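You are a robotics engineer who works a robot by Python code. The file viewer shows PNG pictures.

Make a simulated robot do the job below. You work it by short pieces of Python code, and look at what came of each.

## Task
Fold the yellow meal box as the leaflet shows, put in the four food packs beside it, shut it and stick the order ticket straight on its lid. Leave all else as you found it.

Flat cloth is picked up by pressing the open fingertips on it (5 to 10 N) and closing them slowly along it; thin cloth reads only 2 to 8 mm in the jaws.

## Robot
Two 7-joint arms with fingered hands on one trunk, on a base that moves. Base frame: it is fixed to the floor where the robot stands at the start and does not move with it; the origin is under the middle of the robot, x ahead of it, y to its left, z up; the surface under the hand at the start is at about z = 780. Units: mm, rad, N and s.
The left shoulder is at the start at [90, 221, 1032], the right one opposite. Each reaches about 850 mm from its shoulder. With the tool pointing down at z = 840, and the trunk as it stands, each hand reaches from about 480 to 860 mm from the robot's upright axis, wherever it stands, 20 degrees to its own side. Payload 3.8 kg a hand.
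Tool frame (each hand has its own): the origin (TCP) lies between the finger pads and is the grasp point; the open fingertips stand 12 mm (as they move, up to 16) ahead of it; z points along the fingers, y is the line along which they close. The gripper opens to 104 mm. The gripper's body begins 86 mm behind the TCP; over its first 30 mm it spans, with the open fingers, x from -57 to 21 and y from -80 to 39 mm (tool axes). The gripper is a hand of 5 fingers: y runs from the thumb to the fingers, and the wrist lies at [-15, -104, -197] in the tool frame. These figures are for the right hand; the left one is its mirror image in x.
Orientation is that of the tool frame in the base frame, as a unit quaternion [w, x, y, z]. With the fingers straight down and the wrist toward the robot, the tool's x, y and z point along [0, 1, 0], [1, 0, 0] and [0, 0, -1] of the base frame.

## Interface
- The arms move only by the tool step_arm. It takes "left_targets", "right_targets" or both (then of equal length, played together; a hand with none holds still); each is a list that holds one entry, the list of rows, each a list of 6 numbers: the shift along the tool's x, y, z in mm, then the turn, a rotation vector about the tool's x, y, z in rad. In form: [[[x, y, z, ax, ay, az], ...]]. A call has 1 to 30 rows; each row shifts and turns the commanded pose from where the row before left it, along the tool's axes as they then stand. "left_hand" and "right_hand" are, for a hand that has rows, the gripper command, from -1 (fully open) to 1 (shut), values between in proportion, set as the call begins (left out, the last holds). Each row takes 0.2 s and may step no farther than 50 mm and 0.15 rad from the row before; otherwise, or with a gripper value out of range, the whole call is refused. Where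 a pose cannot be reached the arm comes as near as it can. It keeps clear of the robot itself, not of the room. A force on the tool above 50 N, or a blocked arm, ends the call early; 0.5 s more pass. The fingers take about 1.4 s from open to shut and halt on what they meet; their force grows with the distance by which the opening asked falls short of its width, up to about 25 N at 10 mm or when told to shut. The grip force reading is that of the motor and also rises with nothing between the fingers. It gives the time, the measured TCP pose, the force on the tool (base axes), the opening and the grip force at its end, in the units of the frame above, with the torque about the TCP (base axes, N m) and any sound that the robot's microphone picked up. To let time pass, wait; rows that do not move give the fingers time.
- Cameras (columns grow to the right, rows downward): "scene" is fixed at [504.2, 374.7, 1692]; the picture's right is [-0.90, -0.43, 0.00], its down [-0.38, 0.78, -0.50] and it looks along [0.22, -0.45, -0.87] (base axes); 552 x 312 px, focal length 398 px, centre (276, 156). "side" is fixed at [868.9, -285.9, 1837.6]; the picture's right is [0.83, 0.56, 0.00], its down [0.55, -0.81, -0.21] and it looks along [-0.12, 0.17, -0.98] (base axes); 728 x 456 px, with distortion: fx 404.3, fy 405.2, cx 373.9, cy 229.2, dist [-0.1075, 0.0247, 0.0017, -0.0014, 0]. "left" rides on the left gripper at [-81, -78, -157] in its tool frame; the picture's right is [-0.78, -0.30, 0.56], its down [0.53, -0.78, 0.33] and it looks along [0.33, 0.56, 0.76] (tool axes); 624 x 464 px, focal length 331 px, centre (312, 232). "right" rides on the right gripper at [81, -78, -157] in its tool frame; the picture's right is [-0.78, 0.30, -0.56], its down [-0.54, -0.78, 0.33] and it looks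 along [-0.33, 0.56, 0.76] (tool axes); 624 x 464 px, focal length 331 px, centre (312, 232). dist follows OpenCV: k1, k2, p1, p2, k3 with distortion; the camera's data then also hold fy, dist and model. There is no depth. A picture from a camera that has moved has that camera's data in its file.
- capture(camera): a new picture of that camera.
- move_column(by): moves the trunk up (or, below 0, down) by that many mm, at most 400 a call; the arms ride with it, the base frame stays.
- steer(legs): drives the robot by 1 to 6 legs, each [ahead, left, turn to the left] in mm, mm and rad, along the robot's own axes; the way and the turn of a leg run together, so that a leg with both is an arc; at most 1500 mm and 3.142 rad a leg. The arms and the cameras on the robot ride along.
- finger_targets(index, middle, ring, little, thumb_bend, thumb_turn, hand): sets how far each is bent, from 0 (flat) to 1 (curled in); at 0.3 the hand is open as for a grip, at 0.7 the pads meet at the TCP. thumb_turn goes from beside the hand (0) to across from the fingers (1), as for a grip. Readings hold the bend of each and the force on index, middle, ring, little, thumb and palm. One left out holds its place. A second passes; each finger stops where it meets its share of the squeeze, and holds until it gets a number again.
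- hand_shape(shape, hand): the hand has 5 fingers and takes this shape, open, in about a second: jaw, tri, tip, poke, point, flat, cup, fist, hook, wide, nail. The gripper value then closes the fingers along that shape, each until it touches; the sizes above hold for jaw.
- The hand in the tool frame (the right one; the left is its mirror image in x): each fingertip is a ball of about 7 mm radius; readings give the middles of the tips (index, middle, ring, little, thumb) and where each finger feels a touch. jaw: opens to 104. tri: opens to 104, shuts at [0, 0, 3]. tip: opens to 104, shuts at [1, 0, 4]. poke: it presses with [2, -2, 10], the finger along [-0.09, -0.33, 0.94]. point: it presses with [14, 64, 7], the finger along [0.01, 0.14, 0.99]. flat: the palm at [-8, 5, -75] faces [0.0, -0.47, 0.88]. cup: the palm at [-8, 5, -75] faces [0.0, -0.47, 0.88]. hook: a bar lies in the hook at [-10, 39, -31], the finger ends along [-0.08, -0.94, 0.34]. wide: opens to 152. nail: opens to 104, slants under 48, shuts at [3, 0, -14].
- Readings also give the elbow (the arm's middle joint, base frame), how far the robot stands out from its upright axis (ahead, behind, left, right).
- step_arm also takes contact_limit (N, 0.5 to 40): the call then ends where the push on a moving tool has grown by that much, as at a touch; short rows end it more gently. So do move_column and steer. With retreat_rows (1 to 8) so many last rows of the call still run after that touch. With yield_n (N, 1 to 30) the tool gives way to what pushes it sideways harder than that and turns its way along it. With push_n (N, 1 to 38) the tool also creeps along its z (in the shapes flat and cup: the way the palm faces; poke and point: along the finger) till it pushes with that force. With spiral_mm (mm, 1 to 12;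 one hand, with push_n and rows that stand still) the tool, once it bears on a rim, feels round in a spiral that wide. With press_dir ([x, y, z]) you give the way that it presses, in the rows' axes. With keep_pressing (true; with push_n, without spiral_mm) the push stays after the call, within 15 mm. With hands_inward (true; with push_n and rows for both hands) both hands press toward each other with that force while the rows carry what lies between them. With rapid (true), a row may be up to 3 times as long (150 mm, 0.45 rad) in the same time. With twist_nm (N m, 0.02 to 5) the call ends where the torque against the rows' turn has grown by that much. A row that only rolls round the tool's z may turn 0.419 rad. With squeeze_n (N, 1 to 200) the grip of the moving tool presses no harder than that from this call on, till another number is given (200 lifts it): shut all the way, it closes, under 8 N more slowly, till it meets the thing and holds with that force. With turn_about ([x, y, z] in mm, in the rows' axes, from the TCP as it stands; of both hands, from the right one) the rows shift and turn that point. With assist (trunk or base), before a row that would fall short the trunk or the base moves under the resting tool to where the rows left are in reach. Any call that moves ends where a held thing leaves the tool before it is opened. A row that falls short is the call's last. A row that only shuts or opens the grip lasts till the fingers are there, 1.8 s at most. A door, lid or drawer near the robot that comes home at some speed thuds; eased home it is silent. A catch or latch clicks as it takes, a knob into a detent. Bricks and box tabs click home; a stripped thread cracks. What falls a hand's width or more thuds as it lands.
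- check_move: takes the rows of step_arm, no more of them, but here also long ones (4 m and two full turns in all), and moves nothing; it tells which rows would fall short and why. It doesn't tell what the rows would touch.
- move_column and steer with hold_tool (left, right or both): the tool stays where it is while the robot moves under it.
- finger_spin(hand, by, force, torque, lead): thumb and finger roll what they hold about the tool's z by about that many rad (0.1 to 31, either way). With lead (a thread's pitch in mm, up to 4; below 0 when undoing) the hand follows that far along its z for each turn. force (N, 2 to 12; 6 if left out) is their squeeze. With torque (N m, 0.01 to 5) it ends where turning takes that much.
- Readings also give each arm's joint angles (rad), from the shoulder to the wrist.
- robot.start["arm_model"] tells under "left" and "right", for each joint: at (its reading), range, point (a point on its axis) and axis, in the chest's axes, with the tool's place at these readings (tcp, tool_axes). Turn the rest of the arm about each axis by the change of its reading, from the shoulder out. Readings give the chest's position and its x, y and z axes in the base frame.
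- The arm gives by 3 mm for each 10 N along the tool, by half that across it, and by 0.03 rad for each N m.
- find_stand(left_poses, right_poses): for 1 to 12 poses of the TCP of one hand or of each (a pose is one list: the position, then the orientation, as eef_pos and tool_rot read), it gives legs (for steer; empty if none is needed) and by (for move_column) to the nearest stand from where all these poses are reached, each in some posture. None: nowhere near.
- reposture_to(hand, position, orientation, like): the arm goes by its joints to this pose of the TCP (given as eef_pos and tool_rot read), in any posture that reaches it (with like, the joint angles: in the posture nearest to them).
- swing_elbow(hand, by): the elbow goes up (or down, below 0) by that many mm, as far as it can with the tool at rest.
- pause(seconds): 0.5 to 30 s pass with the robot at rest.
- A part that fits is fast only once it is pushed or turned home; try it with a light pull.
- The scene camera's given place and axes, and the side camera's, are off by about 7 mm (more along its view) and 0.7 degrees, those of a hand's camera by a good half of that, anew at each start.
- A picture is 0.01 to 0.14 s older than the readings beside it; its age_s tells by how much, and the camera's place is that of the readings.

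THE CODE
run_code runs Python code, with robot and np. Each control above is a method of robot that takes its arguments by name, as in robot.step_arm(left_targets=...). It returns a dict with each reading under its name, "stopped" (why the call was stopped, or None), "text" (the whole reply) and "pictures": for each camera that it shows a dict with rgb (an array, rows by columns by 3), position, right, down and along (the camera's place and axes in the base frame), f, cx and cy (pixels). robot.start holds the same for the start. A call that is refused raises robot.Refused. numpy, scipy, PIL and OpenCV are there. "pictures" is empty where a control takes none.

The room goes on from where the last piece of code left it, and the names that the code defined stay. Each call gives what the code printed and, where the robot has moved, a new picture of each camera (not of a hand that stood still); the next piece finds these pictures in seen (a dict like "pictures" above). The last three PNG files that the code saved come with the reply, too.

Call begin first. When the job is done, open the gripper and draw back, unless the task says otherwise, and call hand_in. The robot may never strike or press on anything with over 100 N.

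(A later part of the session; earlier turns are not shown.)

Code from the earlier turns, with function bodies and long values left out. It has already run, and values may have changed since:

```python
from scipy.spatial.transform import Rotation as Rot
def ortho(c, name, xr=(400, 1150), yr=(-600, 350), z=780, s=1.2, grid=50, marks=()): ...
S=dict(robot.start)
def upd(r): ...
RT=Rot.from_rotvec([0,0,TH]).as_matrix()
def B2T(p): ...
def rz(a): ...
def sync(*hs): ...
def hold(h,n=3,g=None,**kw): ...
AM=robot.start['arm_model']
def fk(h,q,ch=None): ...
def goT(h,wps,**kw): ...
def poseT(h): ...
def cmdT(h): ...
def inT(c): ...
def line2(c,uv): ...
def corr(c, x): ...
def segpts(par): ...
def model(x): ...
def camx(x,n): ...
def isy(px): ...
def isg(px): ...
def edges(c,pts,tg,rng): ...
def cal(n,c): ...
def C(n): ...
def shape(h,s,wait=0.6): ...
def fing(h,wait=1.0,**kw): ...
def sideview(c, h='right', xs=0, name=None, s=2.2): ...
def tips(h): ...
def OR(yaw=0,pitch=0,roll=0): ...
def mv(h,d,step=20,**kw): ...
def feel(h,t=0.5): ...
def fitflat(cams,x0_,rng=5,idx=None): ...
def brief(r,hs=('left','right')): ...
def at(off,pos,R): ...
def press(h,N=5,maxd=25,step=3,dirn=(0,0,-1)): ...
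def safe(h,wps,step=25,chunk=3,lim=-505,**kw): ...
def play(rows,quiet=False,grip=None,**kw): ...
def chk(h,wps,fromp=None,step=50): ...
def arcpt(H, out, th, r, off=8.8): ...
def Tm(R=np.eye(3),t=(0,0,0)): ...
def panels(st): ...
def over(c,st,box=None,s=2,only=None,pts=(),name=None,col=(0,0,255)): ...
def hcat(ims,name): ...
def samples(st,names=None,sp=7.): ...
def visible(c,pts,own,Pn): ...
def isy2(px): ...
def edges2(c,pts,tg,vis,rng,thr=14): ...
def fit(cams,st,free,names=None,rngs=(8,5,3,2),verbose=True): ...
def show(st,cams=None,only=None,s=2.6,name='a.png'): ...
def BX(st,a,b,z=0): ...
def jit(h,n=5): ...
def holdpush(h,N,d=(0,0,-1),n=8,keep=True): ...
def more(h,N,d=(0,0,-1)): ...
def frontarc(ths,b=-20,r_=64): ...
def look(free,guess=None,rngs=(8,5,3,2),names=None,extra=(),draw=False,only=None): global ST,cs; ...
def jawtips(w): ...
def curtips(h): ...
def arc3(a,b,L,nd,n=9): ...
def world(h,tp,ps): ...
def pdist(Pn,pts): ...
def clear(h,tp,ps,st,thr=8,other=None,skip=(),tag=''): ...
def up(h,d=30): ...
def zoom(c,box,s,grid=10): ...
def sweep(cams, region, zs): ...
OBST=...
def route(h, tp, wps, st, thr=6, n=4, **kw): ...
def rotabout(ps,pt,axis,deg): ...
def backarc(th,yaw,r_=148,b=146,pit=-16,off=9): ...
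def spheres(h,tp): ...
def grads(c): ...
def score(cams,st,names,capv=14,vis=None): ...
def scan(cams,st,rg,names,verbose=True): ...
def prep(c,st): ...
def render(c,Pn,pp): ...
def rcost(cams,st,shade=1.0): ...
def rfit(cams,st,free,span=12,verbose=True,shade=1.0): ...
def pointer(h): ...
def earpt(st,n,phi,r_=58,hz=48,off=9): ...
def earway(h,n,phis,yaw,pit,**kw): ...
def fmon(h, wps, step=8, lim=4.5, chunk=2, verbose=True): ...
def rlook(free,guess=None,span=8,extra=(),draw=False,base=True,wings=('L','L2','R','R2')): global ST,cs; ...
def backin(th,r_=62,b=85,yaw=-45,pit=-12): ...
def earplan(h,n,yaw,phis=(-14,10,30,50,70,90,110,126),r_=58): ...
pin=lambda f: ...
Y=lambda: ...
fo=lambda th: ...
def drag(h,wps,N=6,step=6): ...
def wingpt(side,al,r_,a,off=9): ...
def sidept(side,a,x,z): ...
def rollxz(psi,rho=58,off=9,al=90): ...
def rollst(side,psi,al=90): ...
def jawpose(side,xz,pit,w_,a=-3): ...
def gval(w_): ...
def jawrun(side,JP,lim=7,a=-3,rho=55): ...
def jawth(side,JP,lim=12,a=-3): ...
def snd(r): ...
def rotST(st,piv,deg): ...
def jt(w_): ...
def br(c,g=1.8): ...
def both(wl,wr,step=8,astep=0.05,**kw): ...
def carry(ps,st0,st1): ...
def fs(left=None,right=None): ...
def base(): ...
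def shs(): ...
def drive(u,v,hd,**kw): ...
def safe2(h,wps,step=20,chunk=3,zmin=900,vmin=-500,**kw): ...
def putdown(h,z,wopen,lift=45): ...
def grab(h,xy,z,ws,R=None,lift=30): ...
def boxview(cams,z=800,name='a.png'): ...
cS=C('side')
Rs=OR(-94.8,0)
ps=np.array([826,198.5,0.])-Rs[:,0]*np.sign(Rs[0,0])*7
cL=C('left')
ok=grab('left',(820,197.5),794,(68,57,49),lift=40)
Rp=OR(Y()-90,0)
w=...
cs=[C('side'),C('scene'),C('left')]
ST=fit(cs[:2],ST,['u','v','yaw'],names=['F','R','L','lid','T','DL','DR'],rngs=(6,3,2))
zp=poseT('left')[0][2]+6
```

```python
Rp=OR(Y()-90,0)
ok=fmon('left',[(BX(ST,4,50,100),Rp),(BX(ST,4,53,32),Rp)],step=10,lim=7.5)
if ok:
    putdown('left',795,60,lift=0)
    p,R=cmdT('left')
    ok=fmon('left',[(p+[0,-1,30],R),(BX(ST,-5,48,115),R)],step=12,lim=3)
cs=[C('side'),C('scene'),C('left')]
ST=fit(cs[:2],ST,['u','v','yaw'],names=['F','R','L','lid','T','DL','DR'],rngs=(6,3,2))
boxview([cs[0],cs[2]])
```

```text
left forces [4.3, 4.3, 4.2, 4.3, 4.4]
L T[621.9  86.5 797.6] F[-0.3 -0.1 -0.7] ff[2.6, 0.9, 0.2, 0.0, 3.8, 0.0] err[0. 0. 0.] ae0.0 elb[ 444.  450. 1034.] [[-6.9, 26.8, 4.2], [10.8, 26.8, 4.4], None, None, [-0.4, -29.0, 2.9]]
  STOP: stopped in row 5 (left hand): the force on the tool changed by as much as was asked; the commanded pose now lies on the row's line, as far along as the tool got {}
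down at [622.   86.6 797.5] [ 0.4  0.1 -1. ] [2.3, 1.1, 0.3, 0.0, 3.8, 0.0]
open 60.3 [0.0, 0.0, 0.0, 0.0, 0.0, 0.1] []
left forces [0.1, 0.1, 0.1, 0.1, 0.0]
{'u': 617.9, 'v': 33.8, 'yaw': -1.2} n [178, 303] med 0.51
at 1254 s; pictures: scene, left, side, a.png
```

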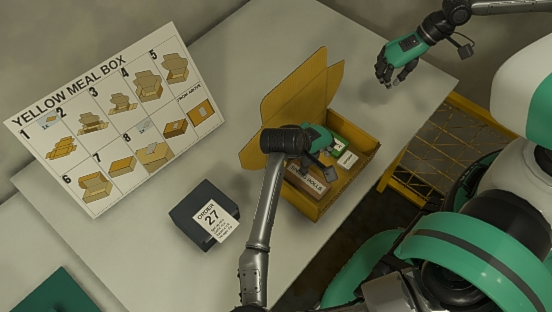

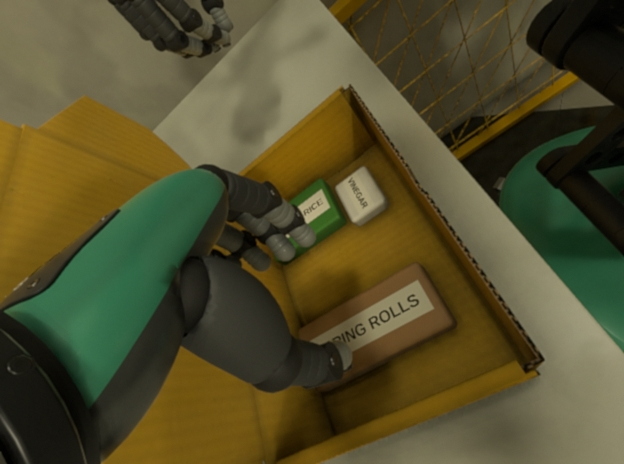

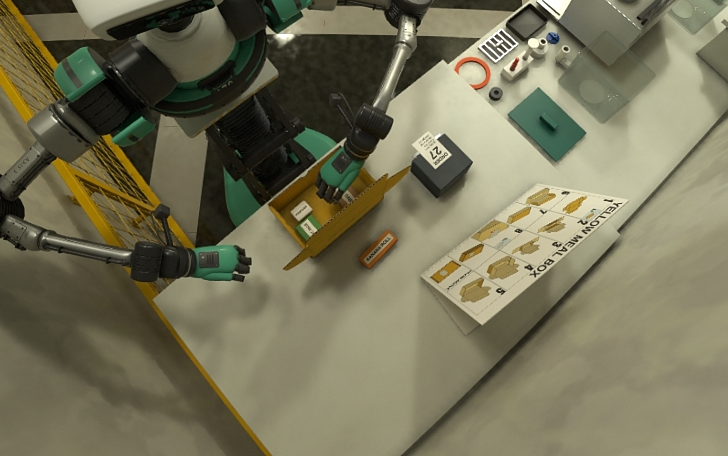

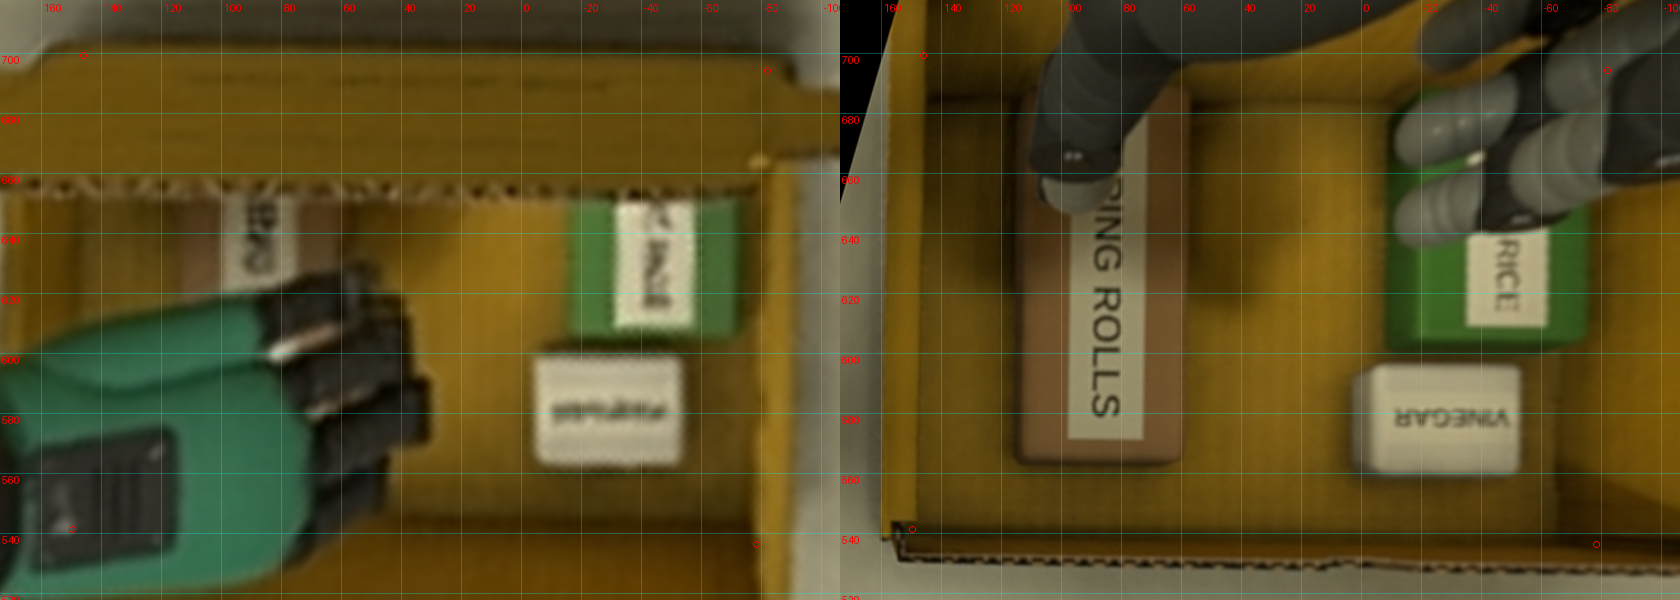

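```python
hold('left',7,g=gval(6),quiet=True); tl=curtips('left'); THL=np.array(S['left_fingertips'][4])
Rn=OR(Y()-90,0)
w=[at(THL,BX(ST,9,8,100),Rn),at(THL,BX(ST,9,8,14),Rn)]
if route('left',tl,w,ST,thr=2,skip=('base','table')):
    ok=fmon('left',w,step=10,lim=3)
    if ok: ok=fmon('left',[at(THL,BX(ST,9,24,14),Rn)],step=4,lim=4)
    if ok: ok=fmon('left',[at(THL,BX(ST,9,15,16),Rn),at(THL,BX(ST,0,20,110),Rn)],step=12,lim=4)
cs=[C('side'),C('scene'),C('left')]
ST=fit(cs[:2],ST,['u','v','yaw'],names=['F','R','L','lid','T','DL','DR'],rngs=(6,3,2))
boxview([cs[0],cs[2]])
# right hand out of the way
for tgt in [(np.array([470,-230,960.]),OR(60,10)),(np.array([450,-150,980.]),OR(75,10))]:
    clear('right',curtips('right'),tgt,dict(ST,v=-150),thr=60); print(chk('right',[tgt]))
```

```text
left forces [0.1, 0.1, 0.1, 0.1, 0.1, 0.0, 0.1, 0.1]
left forces [0.5, 1.1]
left forces [0.1, 0.0, 0.1, 0.1, 0.1]
{'u': 618.0, 'v': 33.9, 'yaw': -1.2} n [172, 316] med 0.48
 r reach 222 
right 3 rows: right hand would fall short: row 3 (row 3: joint 4 at its end (1 is at the shoulder); short by 41.0 mm and 0.052 rad; the last pose is in reach with the trunk moved by 100.0 mm; with assist the robot looks for a place from which the rows are in reach)
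False
 r reach 202 
right 4 rows: right hand would fall short: row 3, 4 (row 3: joint 4 at its end (1 is at the shoulder); short by 32.0 mm and 0.07 rad; the last pose is in reach with the trunk moved by -150.0 mm; with assist the robot looks for a place from which the rows are in reach)
False
at 1269 s; pictures: scene, left, side, a.png
```

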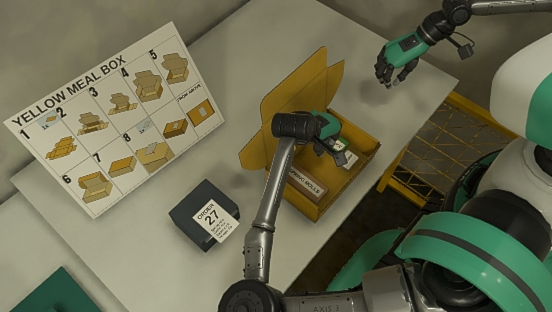

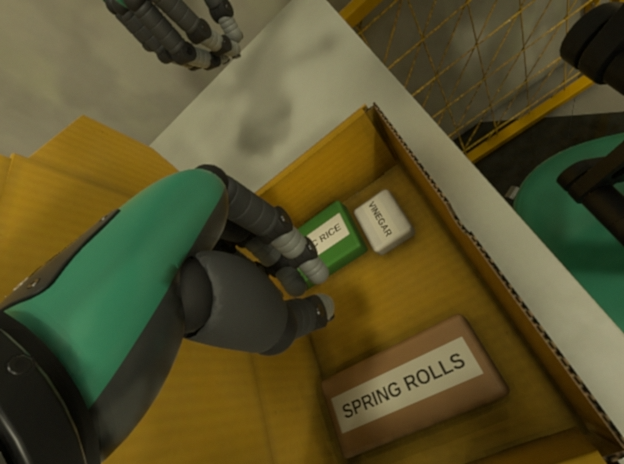

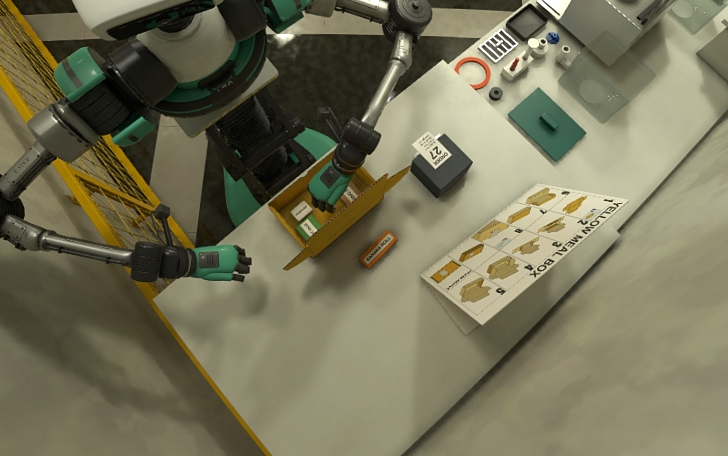

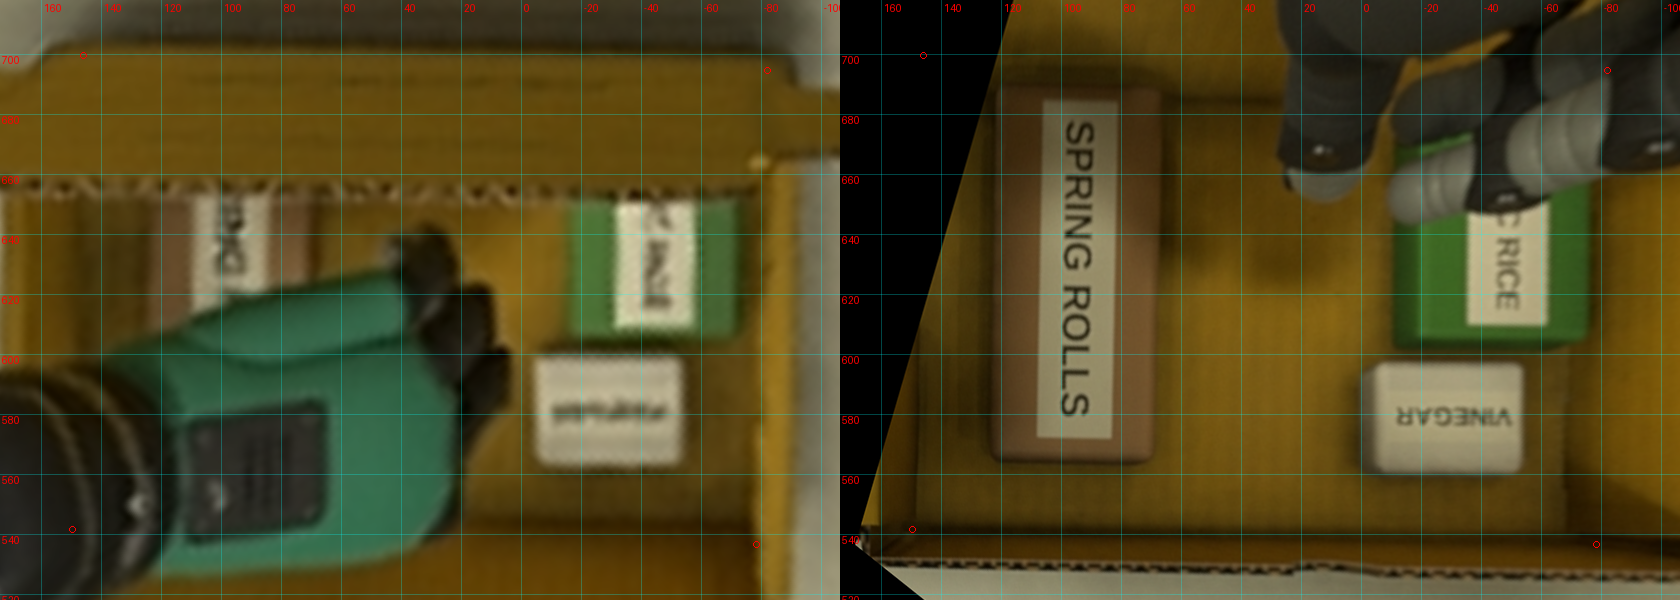

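```python
st1=dict(ST,u=615,v=-245,yaw=0)
Rb=OR(3,0); pb=np.array([795,54,0.])-Rb[:,0]*7
for z in (794,850): clear('left',jawtips(64),(pb+[0,0,z],Rb),st1,thr=40,skip=('table','banana'))
park=(np.array([560,-305,915.]),OR(45,0))
Rn=OR(Y()-90,0); pin=(BX(ST,-5,119.5,48),Rn)
for t in (0,.5,1):
    s_=dict(ST,v=ST['v']+(st1['v']-ST['v'])*t); clear('right',curtips('right'),park,s_,thr=40,other=('left',jawtips(10),carry(pin,ST,s_)))
print(chk('right',[park]))
w=[(BX(ST,-5,119.5,115),Rn),pin]
print(route('left',jawtips(36),w,ST,thr=5),chk('left',w+[carry(pin,ST,st1)]))
```

```text
l reach 485 DL:cam:-4
 l reach 470 DL:cam:18
 r reach 314 
 r reach 314 
 r reach 314 
True
True True
at 1269 s; pictures: scene, side
```

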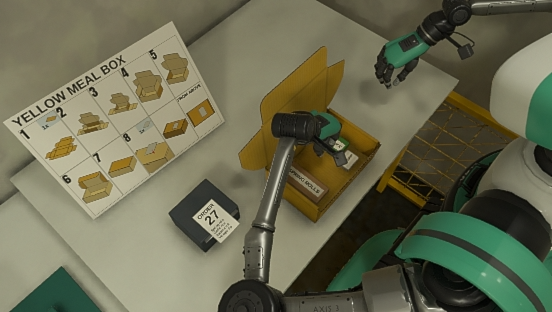

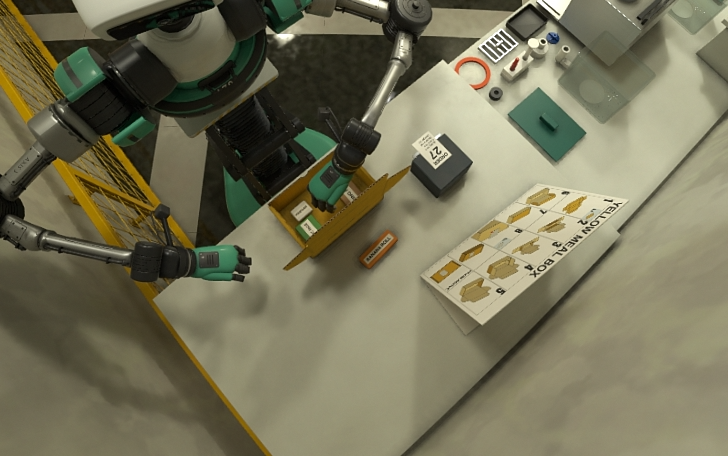

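```python
r=upd(robot.swing_elbow(hand='right',by=-120)); brief(r,['right'])
r=safe2('right',[park],step=15)
goT('left',w[:1],step=20,g=gval(36)); hold('left',2,quiet=True)
ok=fmon('left',w[1:],step=10,lim=3)
if ok:
    for w_ in (20,6): r=hold('left',4,g=gval(w_),quiet=True); print(r['left_width'],r['left_finger forces'])
    st1=dict(ST,u=615,v=-250,yaw=0); p0=cmdT('left'); F=[]
    for t in np.linspace(0,1,7)[1:]:
        s_=dict(ST,**{k:ST[k]+(st1[k]-ST[k])*t for k in('u','v','yaw')})
        r=goT('left',[carry(p0,ST,s_)],step=10,quiet=True); F.append(B2T(r['left_contact_force']).round(1).tolist())
        if r['stopped']: break
    print(F)
    ST=st1
cs=[C('side'),C('scene')]
ST=fit(cs,ST,['u','v','yaw'],names=['F','R','L','lid','T','DL','DR'],rngs=(14,8,4,2))
hcat([over(c,ST,None,1.6) for c in cs],'a.png')
```

```text
R T[ 599.6 -225.   911. ] F[ 0.6  0.  -0.7] ff[0.1, 0.1, 0.0, 0.0, 0.0, 0.0] err[-0.9 -0.2  0.8] ae0.0 elb[ 268. -489. 1098.] 
  STOP:  {'right hand out of reach, approached as far as the arm can': 'row 1'}
swing down [ 226. -458. 1016.]
R T[ 557.7 -305.3  915.6] F[-0.3  0.2 -0.1] ff[0.1, 0.0, 0.1, 0.0, 0.0, 0.0] err[-2.3 -0.3  0.6] ae0.5 elb[ 192. -441.  992.] 
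L T[616.9 155.1 895.9] F[-0.   0.2  0.3] ff[0.1, 0.1, 0.1, 0.0, 0.0, 0.0] err[ 1.3  1.6 -0.1] ae0.3 elb[ 405.  497. 1084.] 
left forces [0.1, 0.1, 0.1, 0.1]
19.7 [0.0, 0.1, 0.1, 0.0, 0.0, 0.0]
7.7 [2.2, 0.8, 1.3, 1.0, 5.8, 0.0]
[[0.3, 1.9, 3.5], [0.3, 2.5, 0.2], [0.3, 0.7, 0.7], [0.7, 0.4, 1.1], [0.0, 1.6, 0.6], [0.2, 0.9, 1.4]]
{'u': 635.0, 'v': -247.4, 'yaw': 10.5} n [192, 244] med 0.79
at 1293 s; pictures: scene, right, left, side
```

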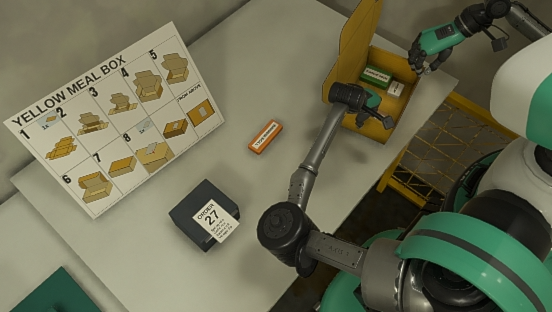

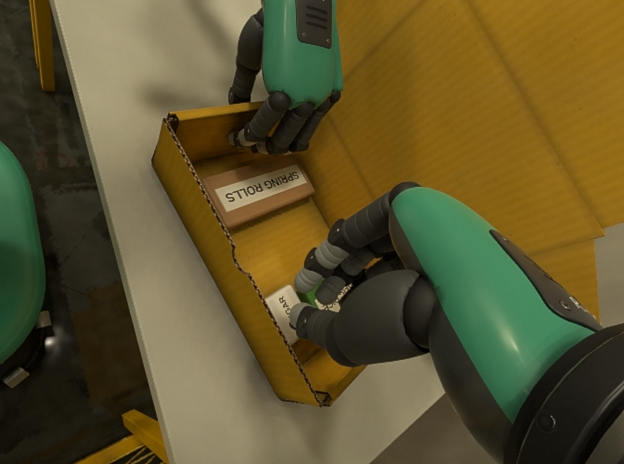

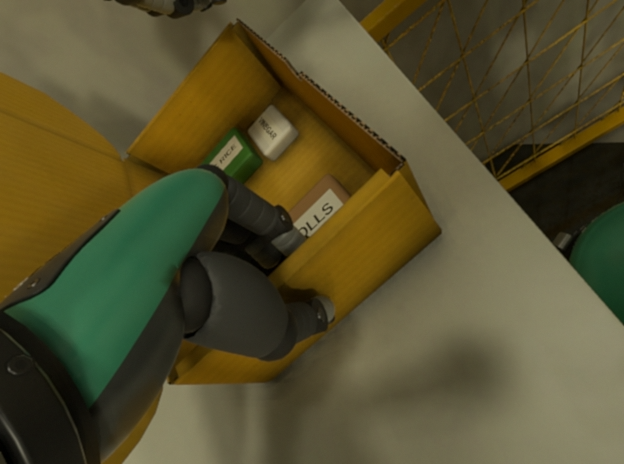

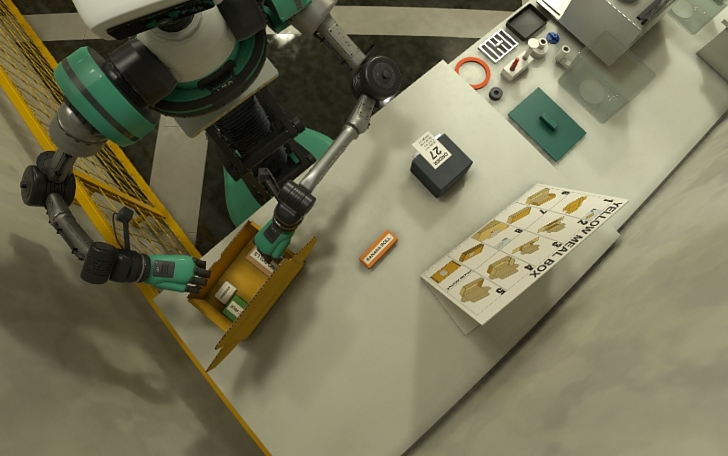

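```python
r=hold('left',5,g=gval(36),quiet=True)
cs=[C('side'),C('scene')]
ST=fit(cs,ST,['u','v','yaw'],names=['F','R','L','lid','T','DL','DR'],rngs=(6,4,2))
p,R=cmdT('left'); ok=fmon('left',[(p+[0,0,70],R)],step=12,lim=3)
Rb=OR(3,0,-7); pb=np.array([795,52,0.])
w=[(np.array([610,20,905.]),OR(-70,0)),(np.array([680,130,890.]),OR(-20,0,-5)),(np.array([790,110,860.]),Rb),(pb+[0,0,845],Rb)]
for x in w+[(pb+[0,0,794],Rb)]: clear('left',jawtips(66),x,ST,thr=40,other=('right',curtips('right'),cmdT('right')))
if ok and route('left',jawtips(66),w,ST,thr=15): r=safe2('left',w); hold('left',5,g=gval(66),quiet=True)
cL=C('left')
hcat([ortho(cL,None,(720,870),(-30,140),z=798,s=4,grid=20,marks=[t[:2] for t in tips('left')])],'a.png')
```

```text
{'u': 636.1, 'v': -247.6, 'yaw': 10.9} n [200, 241] med 0.86
left forces [0.1, 0.1, 0.1]
 l reach 341 
 l reach 330 
 l reach 434 
 l reach 459 DL:cam:28 banana:m8:37
 l reach 474 DL:cam:9 table:m8:2 banana:l8:8
left 12 rows: left hand would fall short: row 7, 8, 9, 10, 11, 12 (row 7: joint 5, 7 at its end (1 is at the shoulder); short by 18.0 mm and 0.122 rad; another posture of the arm reaches the last pose; with assist the robot looks for a place from which the rows are in reach)
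at 1297 s; pictures: scene, left, side, a.png
```

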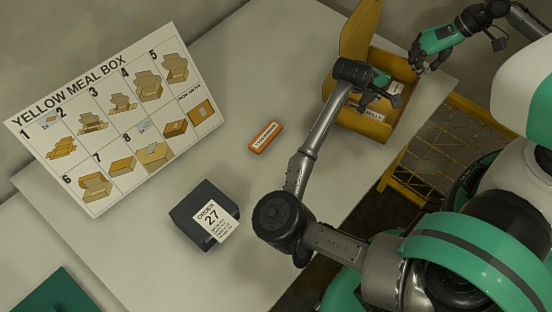

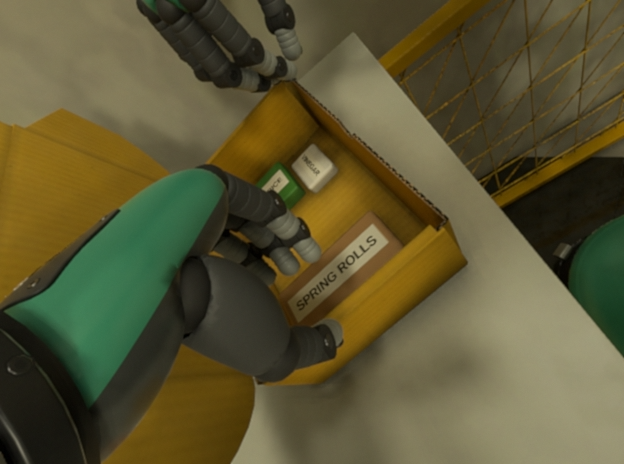

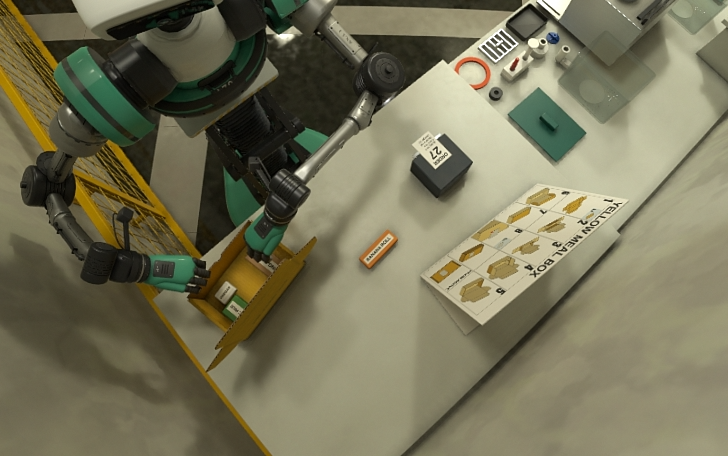

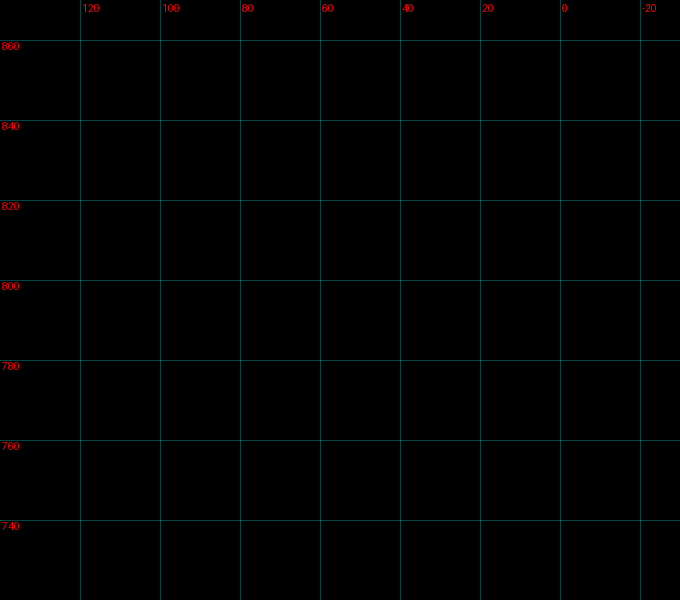

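```python
print(S['left_joint angles'],S['right_joint angles'])
print(AM['left']['range'])
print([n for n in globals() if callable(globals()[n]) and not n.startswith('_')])
```

```text
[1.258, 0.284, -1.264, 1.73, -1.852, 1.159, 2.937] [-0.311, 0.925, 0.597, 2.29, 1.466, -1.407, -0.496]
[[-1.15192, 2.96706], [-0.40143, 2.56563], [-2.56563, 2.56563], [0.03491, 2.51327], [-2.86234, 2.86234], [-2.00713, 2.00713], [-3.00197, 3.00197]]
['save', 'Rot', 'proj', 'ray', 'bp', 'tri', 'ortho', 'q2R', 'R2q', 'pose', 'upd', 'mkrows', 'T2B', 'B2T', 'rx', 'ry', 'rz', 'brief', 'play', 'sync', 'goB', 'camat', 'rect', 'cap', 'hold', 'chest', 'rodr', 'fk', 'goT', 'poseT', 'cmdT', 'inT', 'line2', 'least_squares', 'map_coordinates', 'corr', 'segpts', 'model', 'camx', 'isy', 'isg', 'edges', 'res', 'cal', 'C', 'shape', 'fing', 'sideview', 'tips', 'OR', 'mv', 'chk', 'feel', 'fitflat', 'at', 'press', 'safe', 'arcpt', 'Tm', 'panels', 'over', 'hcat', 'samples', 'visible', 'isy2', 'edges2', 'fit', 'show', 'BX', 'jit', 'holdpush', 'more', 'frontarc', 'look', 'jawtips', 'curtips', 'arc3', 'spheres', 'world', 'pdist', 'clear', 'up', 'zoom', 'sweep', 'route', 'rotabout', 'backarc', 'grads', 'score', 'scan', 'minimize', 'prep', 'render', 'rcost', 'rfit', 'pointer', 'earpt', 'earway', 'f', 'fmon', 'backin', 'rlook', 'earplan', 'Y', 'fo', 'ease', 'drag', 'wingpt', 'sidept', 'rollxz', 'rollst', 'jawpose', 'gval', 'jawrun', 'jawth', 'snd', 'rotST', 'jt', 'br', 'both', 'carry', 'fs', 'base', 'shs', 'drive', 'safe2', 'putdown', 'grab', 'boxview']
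at 1297 s; pictures: none, as the robot has not moved
```

```python
w=[(np.array([605,-20,930.]),OR(-88,0)),(np.array([620,130,970.]),OR(-85,0))]
if route('left',jawtips(36),w,ST,thr=15): r=safe2('left',w)
q=np.array(S['left_joint angles']); print(q)
def fkT(h,q): p,R,pts,_=fk(h,q); return B2T(p),RT.T@R,np.array([B2T(x) for x in pts])
for q6 in (q[5],0.6,0.2,-0.2):
    q2=q.copy(); q2[5]=q6; p,R,pts=fkT('left',q2); print(q6,p.round(),pts[5].round()); clear('left',jawtips(36),(p,R),ST,thr=120,other=('right',curtips('right'),cmdT('right')))
```

```text
L T[621.2 127.5 967.9] F[-0.1 -0.8  0.1] ff[0.1, 0.0, 0.0, 0.1, 0.0, 0.0] err[ 1.2 -2.5 -2.1] ae0.3 elb[ 429.  486. 1090.] 
[ 1.17  1.1  -0.93  2.12 -1.39  1.25  2.63]
1.25 [622. 128. 968.] [ 627.  234. 1165.]
 l reach 355 
0.6 [ 698.   50. 1060.] [ 627.  234. 1165.]
 l reach 355 DL:i8:109
0.2 [ 733.   38. 1141.] [ 627.  234. 1165.]
 l reach 355 
-0.2 [ 752.   58. 1225.] [ 627.  234. 1165.]
 l reach 355
at 1302 s; pictures: scene, left, side
```

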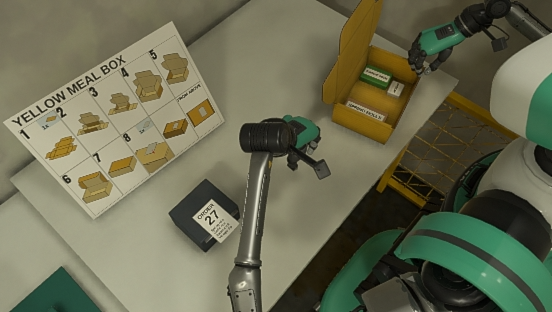

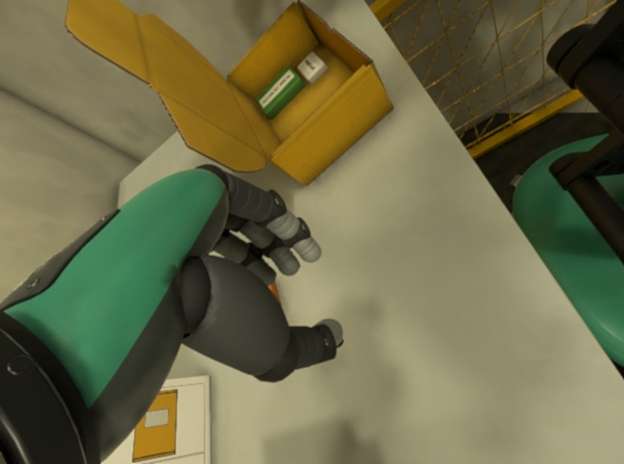

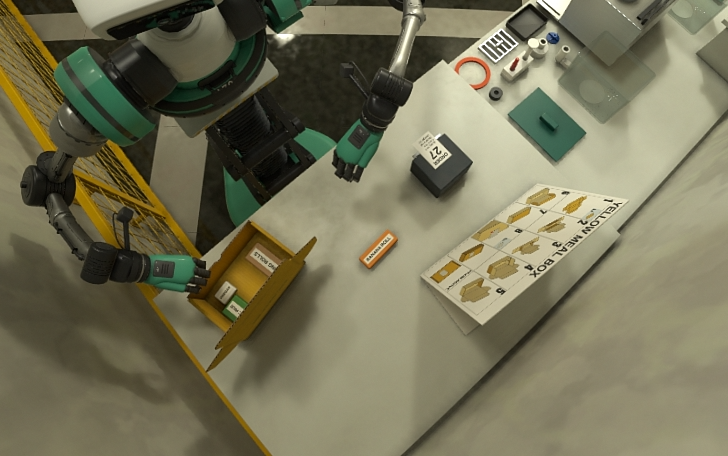

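```python
def repo(h,q):
    p,R,_,_=fk(h,np.array(q)); qq=Rot.from_matrix(R).as_quat()
    r=upd(robot.reposture_to(hand=h,position=[float(x) for x in p],orientation=[float(x) for x in np.r_[qq[3],qq[:3]]],like=[float(x) for x in q])); sync(h); brief(r,[h]); print(r[h+'_joint angles']); return r
q2=q.copy(); q2[5]=0.25; r=repo('left',q2)
q3=np.array(S['left_joint angles']); q3[4]+=np.pi; q3[5]*=-1; q3[6]-=np.pi; r=repo('left',q3)
q4=np.array(S['left_joint angles']); q4[5]=-1.25; r=repo('left',q4)
```

```text
L T[ 729.6   36.4 1129.7] F[ 0.1 -0.7 -0.3] ff[0.0, 0.0, 0.0, 0.1, 0.1, 0.1] err[0. 0. 0.] ae0.0 elb[ 425.  491. 1128.] 
[1.47, 1.162, -1.276, 2.122, -1.068, 0.12, 2.391]
L T[ 731.9   37.  1131. ] F[ 0.4  0.4 -0.6] ff[0.0, 0.0, 0.1, 0.0, 0.0, 0.0] err[0. 0. 0.] ae0.0 elb[ 426.  490. 1127.] 
[1.447, 1.15, -1.246, 2.115, 2.019, -0.131, -0.702]
L T[584.2 129.6 972.6] F[0.3 0.5 0.2] ff[0.0, 0.0, 0.1, 0.0, 0.1, 0.0] err[0. 0. 0.] ae0.0 elb[ 428.  488. 1122.] 
[1.417, 1.14, -1.206, 2.112, 2.004, -1.264, -0.688]
at 1310 s; pictures: scene, left, side
```

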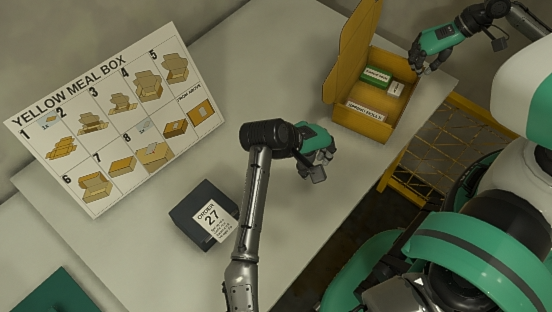

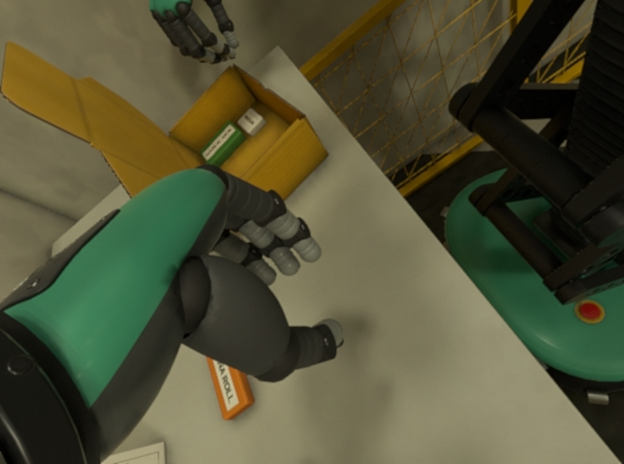

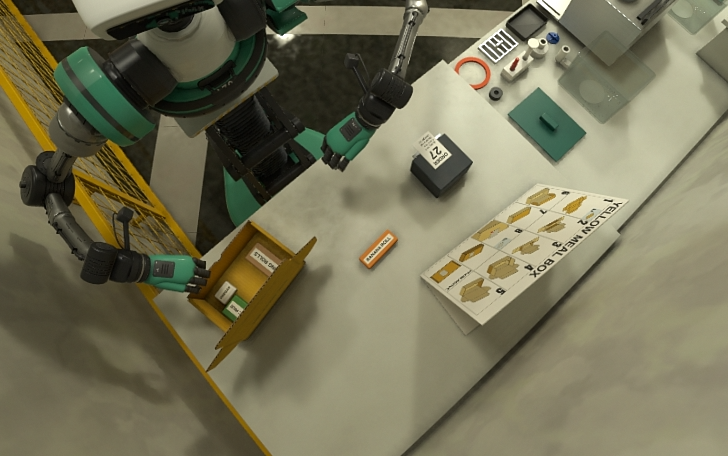

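```python
Rb=OR(3,0,-9); pb=np.array([795,53,0.])
w=[(np.array([640,130,930.]),OR(-60,0)),(np.array([710,130,895.]),OR(-20,0,-5)),(np.array([790,110,860.]),Rb),(pb+[0,0,845],Rb)]
clear('left',jawtips(66),(pb+[0,0,794],Rb),ST,thr=40)
if route('left',jawtips(66),w,ST,thr=15): r=safe2('left',w); hold('left',5,g=gval(66),quiet=True)
print(S['left_joint angles'])
cL=C('left')
hcat([ortho(cL,None,(720,870),(-30,140),z=798,s=4,grid=20,marks=[t[:2] for t in tips('left')])],'a.png')
```

```text
l reach 472 DL:cam:16 table:m8:1 banana:l8:7
L T[795.7  50.7 845.1] F[-0.9  0.2  0. ] ff[0.0, 0.0, 0.0, 0.0, 0.0, 0.0] err[ 0.7 -2.3  0.1] ae0.5 elb[ 515.  369. 1048.] 
[1.267, 0.6, -1.353, 1.688, 0.649, -1.204, 1.302]
at 1320 s; pictures: scene, left, side, a.png
```

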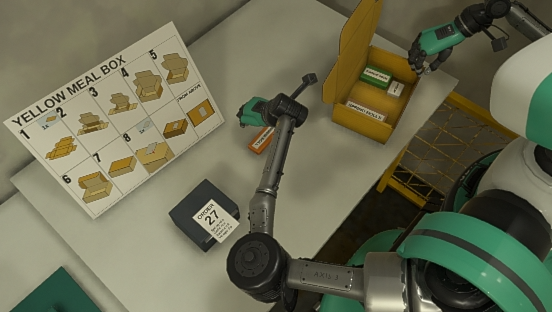

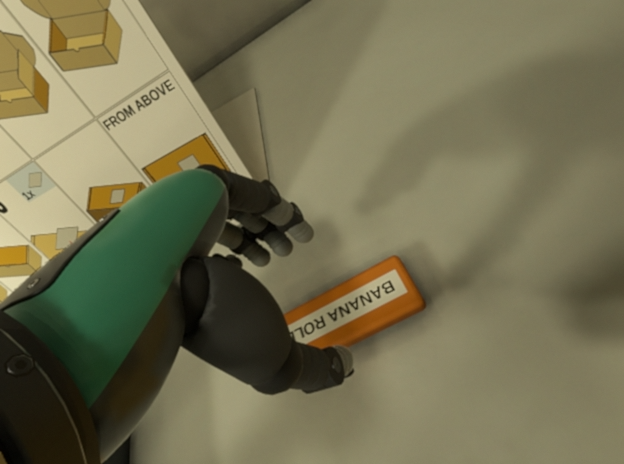

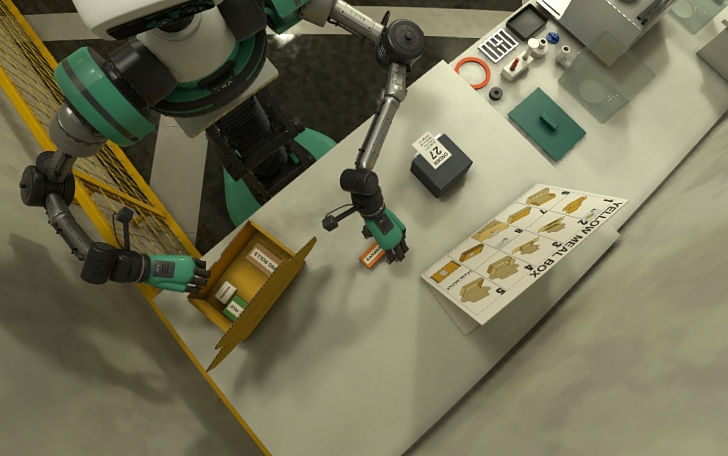

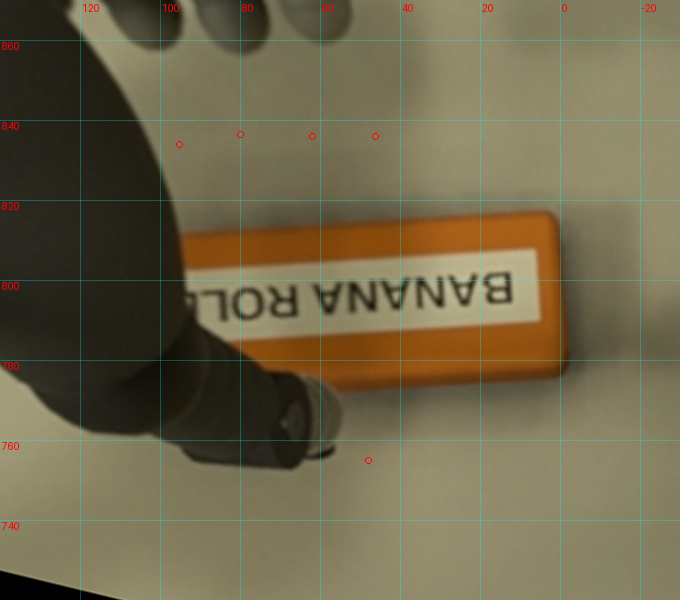

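```python
OBST.pop('banana',None)
ok=grab('left',(795,53.5),795.5,(52,41,33),lift=35)
Rp=OR(Y()-90,0,-7)
oth=('right',curtips('right'),cmdT('right'))
w=[(np.array([790,115,865.]),Rb),(np.array([700,125,900.]),OR(-25,0,-8)),(np.array([600,60,915.]),OR(-65,0,-7)),(BX(ST,-15,130,132),Rp),(BX(ST,-8,-8,125),Rp)]
for z in (14,40,60,90,125): clear('left',jawtips(46),(BX(ST,0,-8,z),Rp),ST,thr=25,tag=z,skip=('base','table'),other=oth)
print(route('left',jawtips(36),w,ST,thr=20,other=oth))
```

```text
L T[795.1  51.9 794.7] F[ 0.2  0.7 -0.5] ff[0.0, 0.1, 0.1, 0.0, 0.1, 0.0] err[ 0.1 -1.6 -0.8] ae0.5 elb[ 511.  366. 1028.] 
52 51.8 [0.0, 0.0, 0.0, 0.0, 0.0, 0.0] [-0.4  0.4  0.2]
41 42.5 [0.0, 0.0, 0.0, 0.0, 0.0, 0.0] [-0.2 -0.4  0.8]
33 35.5 [4.6, 2.3, 1.2, 0.4, 8.5, 0.0] [-0.3  0.1  0.4]
grip z [795.   51.8 794.8]
L T[795.9  51.9 831.3] F[ 0.5 -0.1 -0.9] ff[3.4, 1.4, 1.3, 0.4, 6.5, 0.0] err[ 0.9 -1.6  0.8] ae0.4 elb[ 512.  372. 1043.] [[-6.3, 19.8, 4.3], [10.8, 19.4, 4.0], [27.8, 19.2, 1.2], [42.2, 17.7, -11.0], [-0.4, -20.6, 2.5]]
14 l reach 568 B:l1:24 lid:wrist:20 DL:wrist:22
40 l reach 561 lid:wrist:23 T:wrist:23
60 l reach 557 
90 l reach 551 other:i1:23
125 l reach 547 other:i3:21
left near: {'other': (12.0, 'i2', np.float64(5.0))}
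True
at 1328 s; pictures: scene, left, side
```

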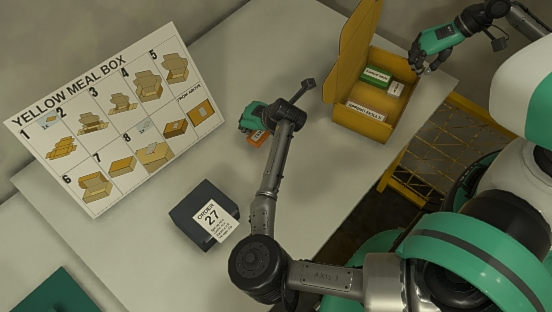

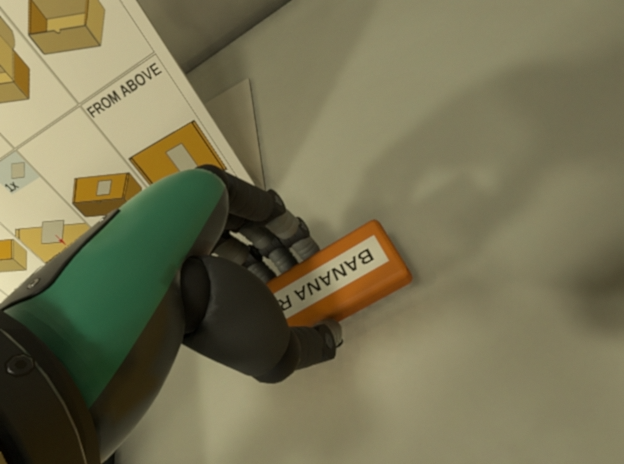

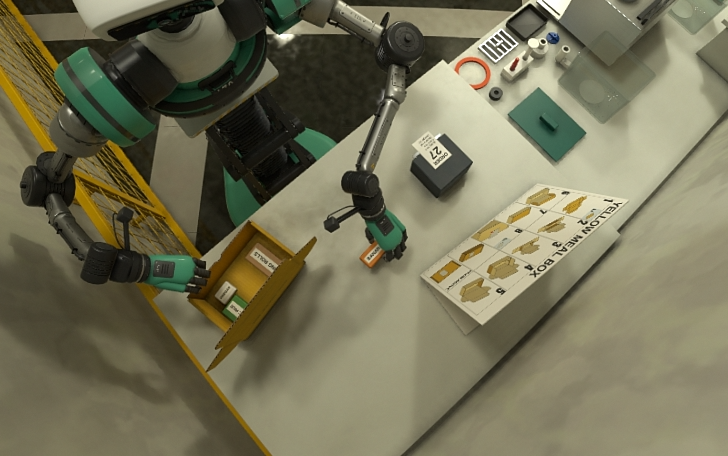

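```python
park=(np.array([515,-330,915.]),OR(42,0))
if chk('right',[park]): safe2('right',[park],step=15)
oth=('right',curtips('right'),cmdT('right'))
if route('left',jawtips(36),w,ST,thr=40,other=oth,skip=('L','L1','L2','FL','BL')): r=safe2('left',w)
print(S['left_joint angles'])
cs=[C('side'),C('scene'),C('left'),C('right')]
ST=fit(cs,ST,['u','v','yaw'],names=['F','R','L','L1','R1','base'],rngs=(6,3,2))
def boxortho(c,z,s=3.5):
    # top view in the box frame
    c2=dict(c); Rm=rz(-Y()); o=BX(ST,0,0)*[1,1,0]
    c2['position']=Rm@(c['position']-o)
    for k in('right','down','along'): c2[k]=Rm@c[k]
    return ortho(c2,None,(-100,100),(-140,140),z=z,s=s,grid=20,marks=[(a,b) for a in(-79,79) for b in(-114,114)])
hcat([boxortho(cs[0],800),boxortho(cs[2],800)],'a.png')
```

```text
R T[ 514.8 -330.7  913.7] F[-0.3 -1.1  0.1] ff[0.1, 0.0, 0.0, 0.1, 0.0, 0.1] err[-0.2 -0.7 -1.3] ae0.2 elb[ 147. -412.  975.] 
left near: {'DL': (38.0, 'l4', np.float64(3.5)), 'T': (40.0, 'wrist', np.float64(5.0))}
L T[ 627.8 -257.   906. ] F[0.2 0.7 0. ] ff[3.7, 1.5, 0.8, 0.4, 6.4, 0.1] err[-1.9 -0.1  0. ] ae0.2 elb[ 548.  170. 1098.] [[-5.5, 19.7, 3.7], [9.6, 20.2, 3.2], [27.2, 18.8, 0.9], [42.3, 18.2, -8.5], [0.2, -20.1, 3.3]]
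[1.51, -0.099, -1.491, 1.227, 1.487, -0.955, -0.017]
{'u': 636.8, 'v': -245.7, 'yaw': 10.6} n [114, 174, 106, 141] med 0.64
at 1343 s; pictures: scene, right, left, side, a.png
```

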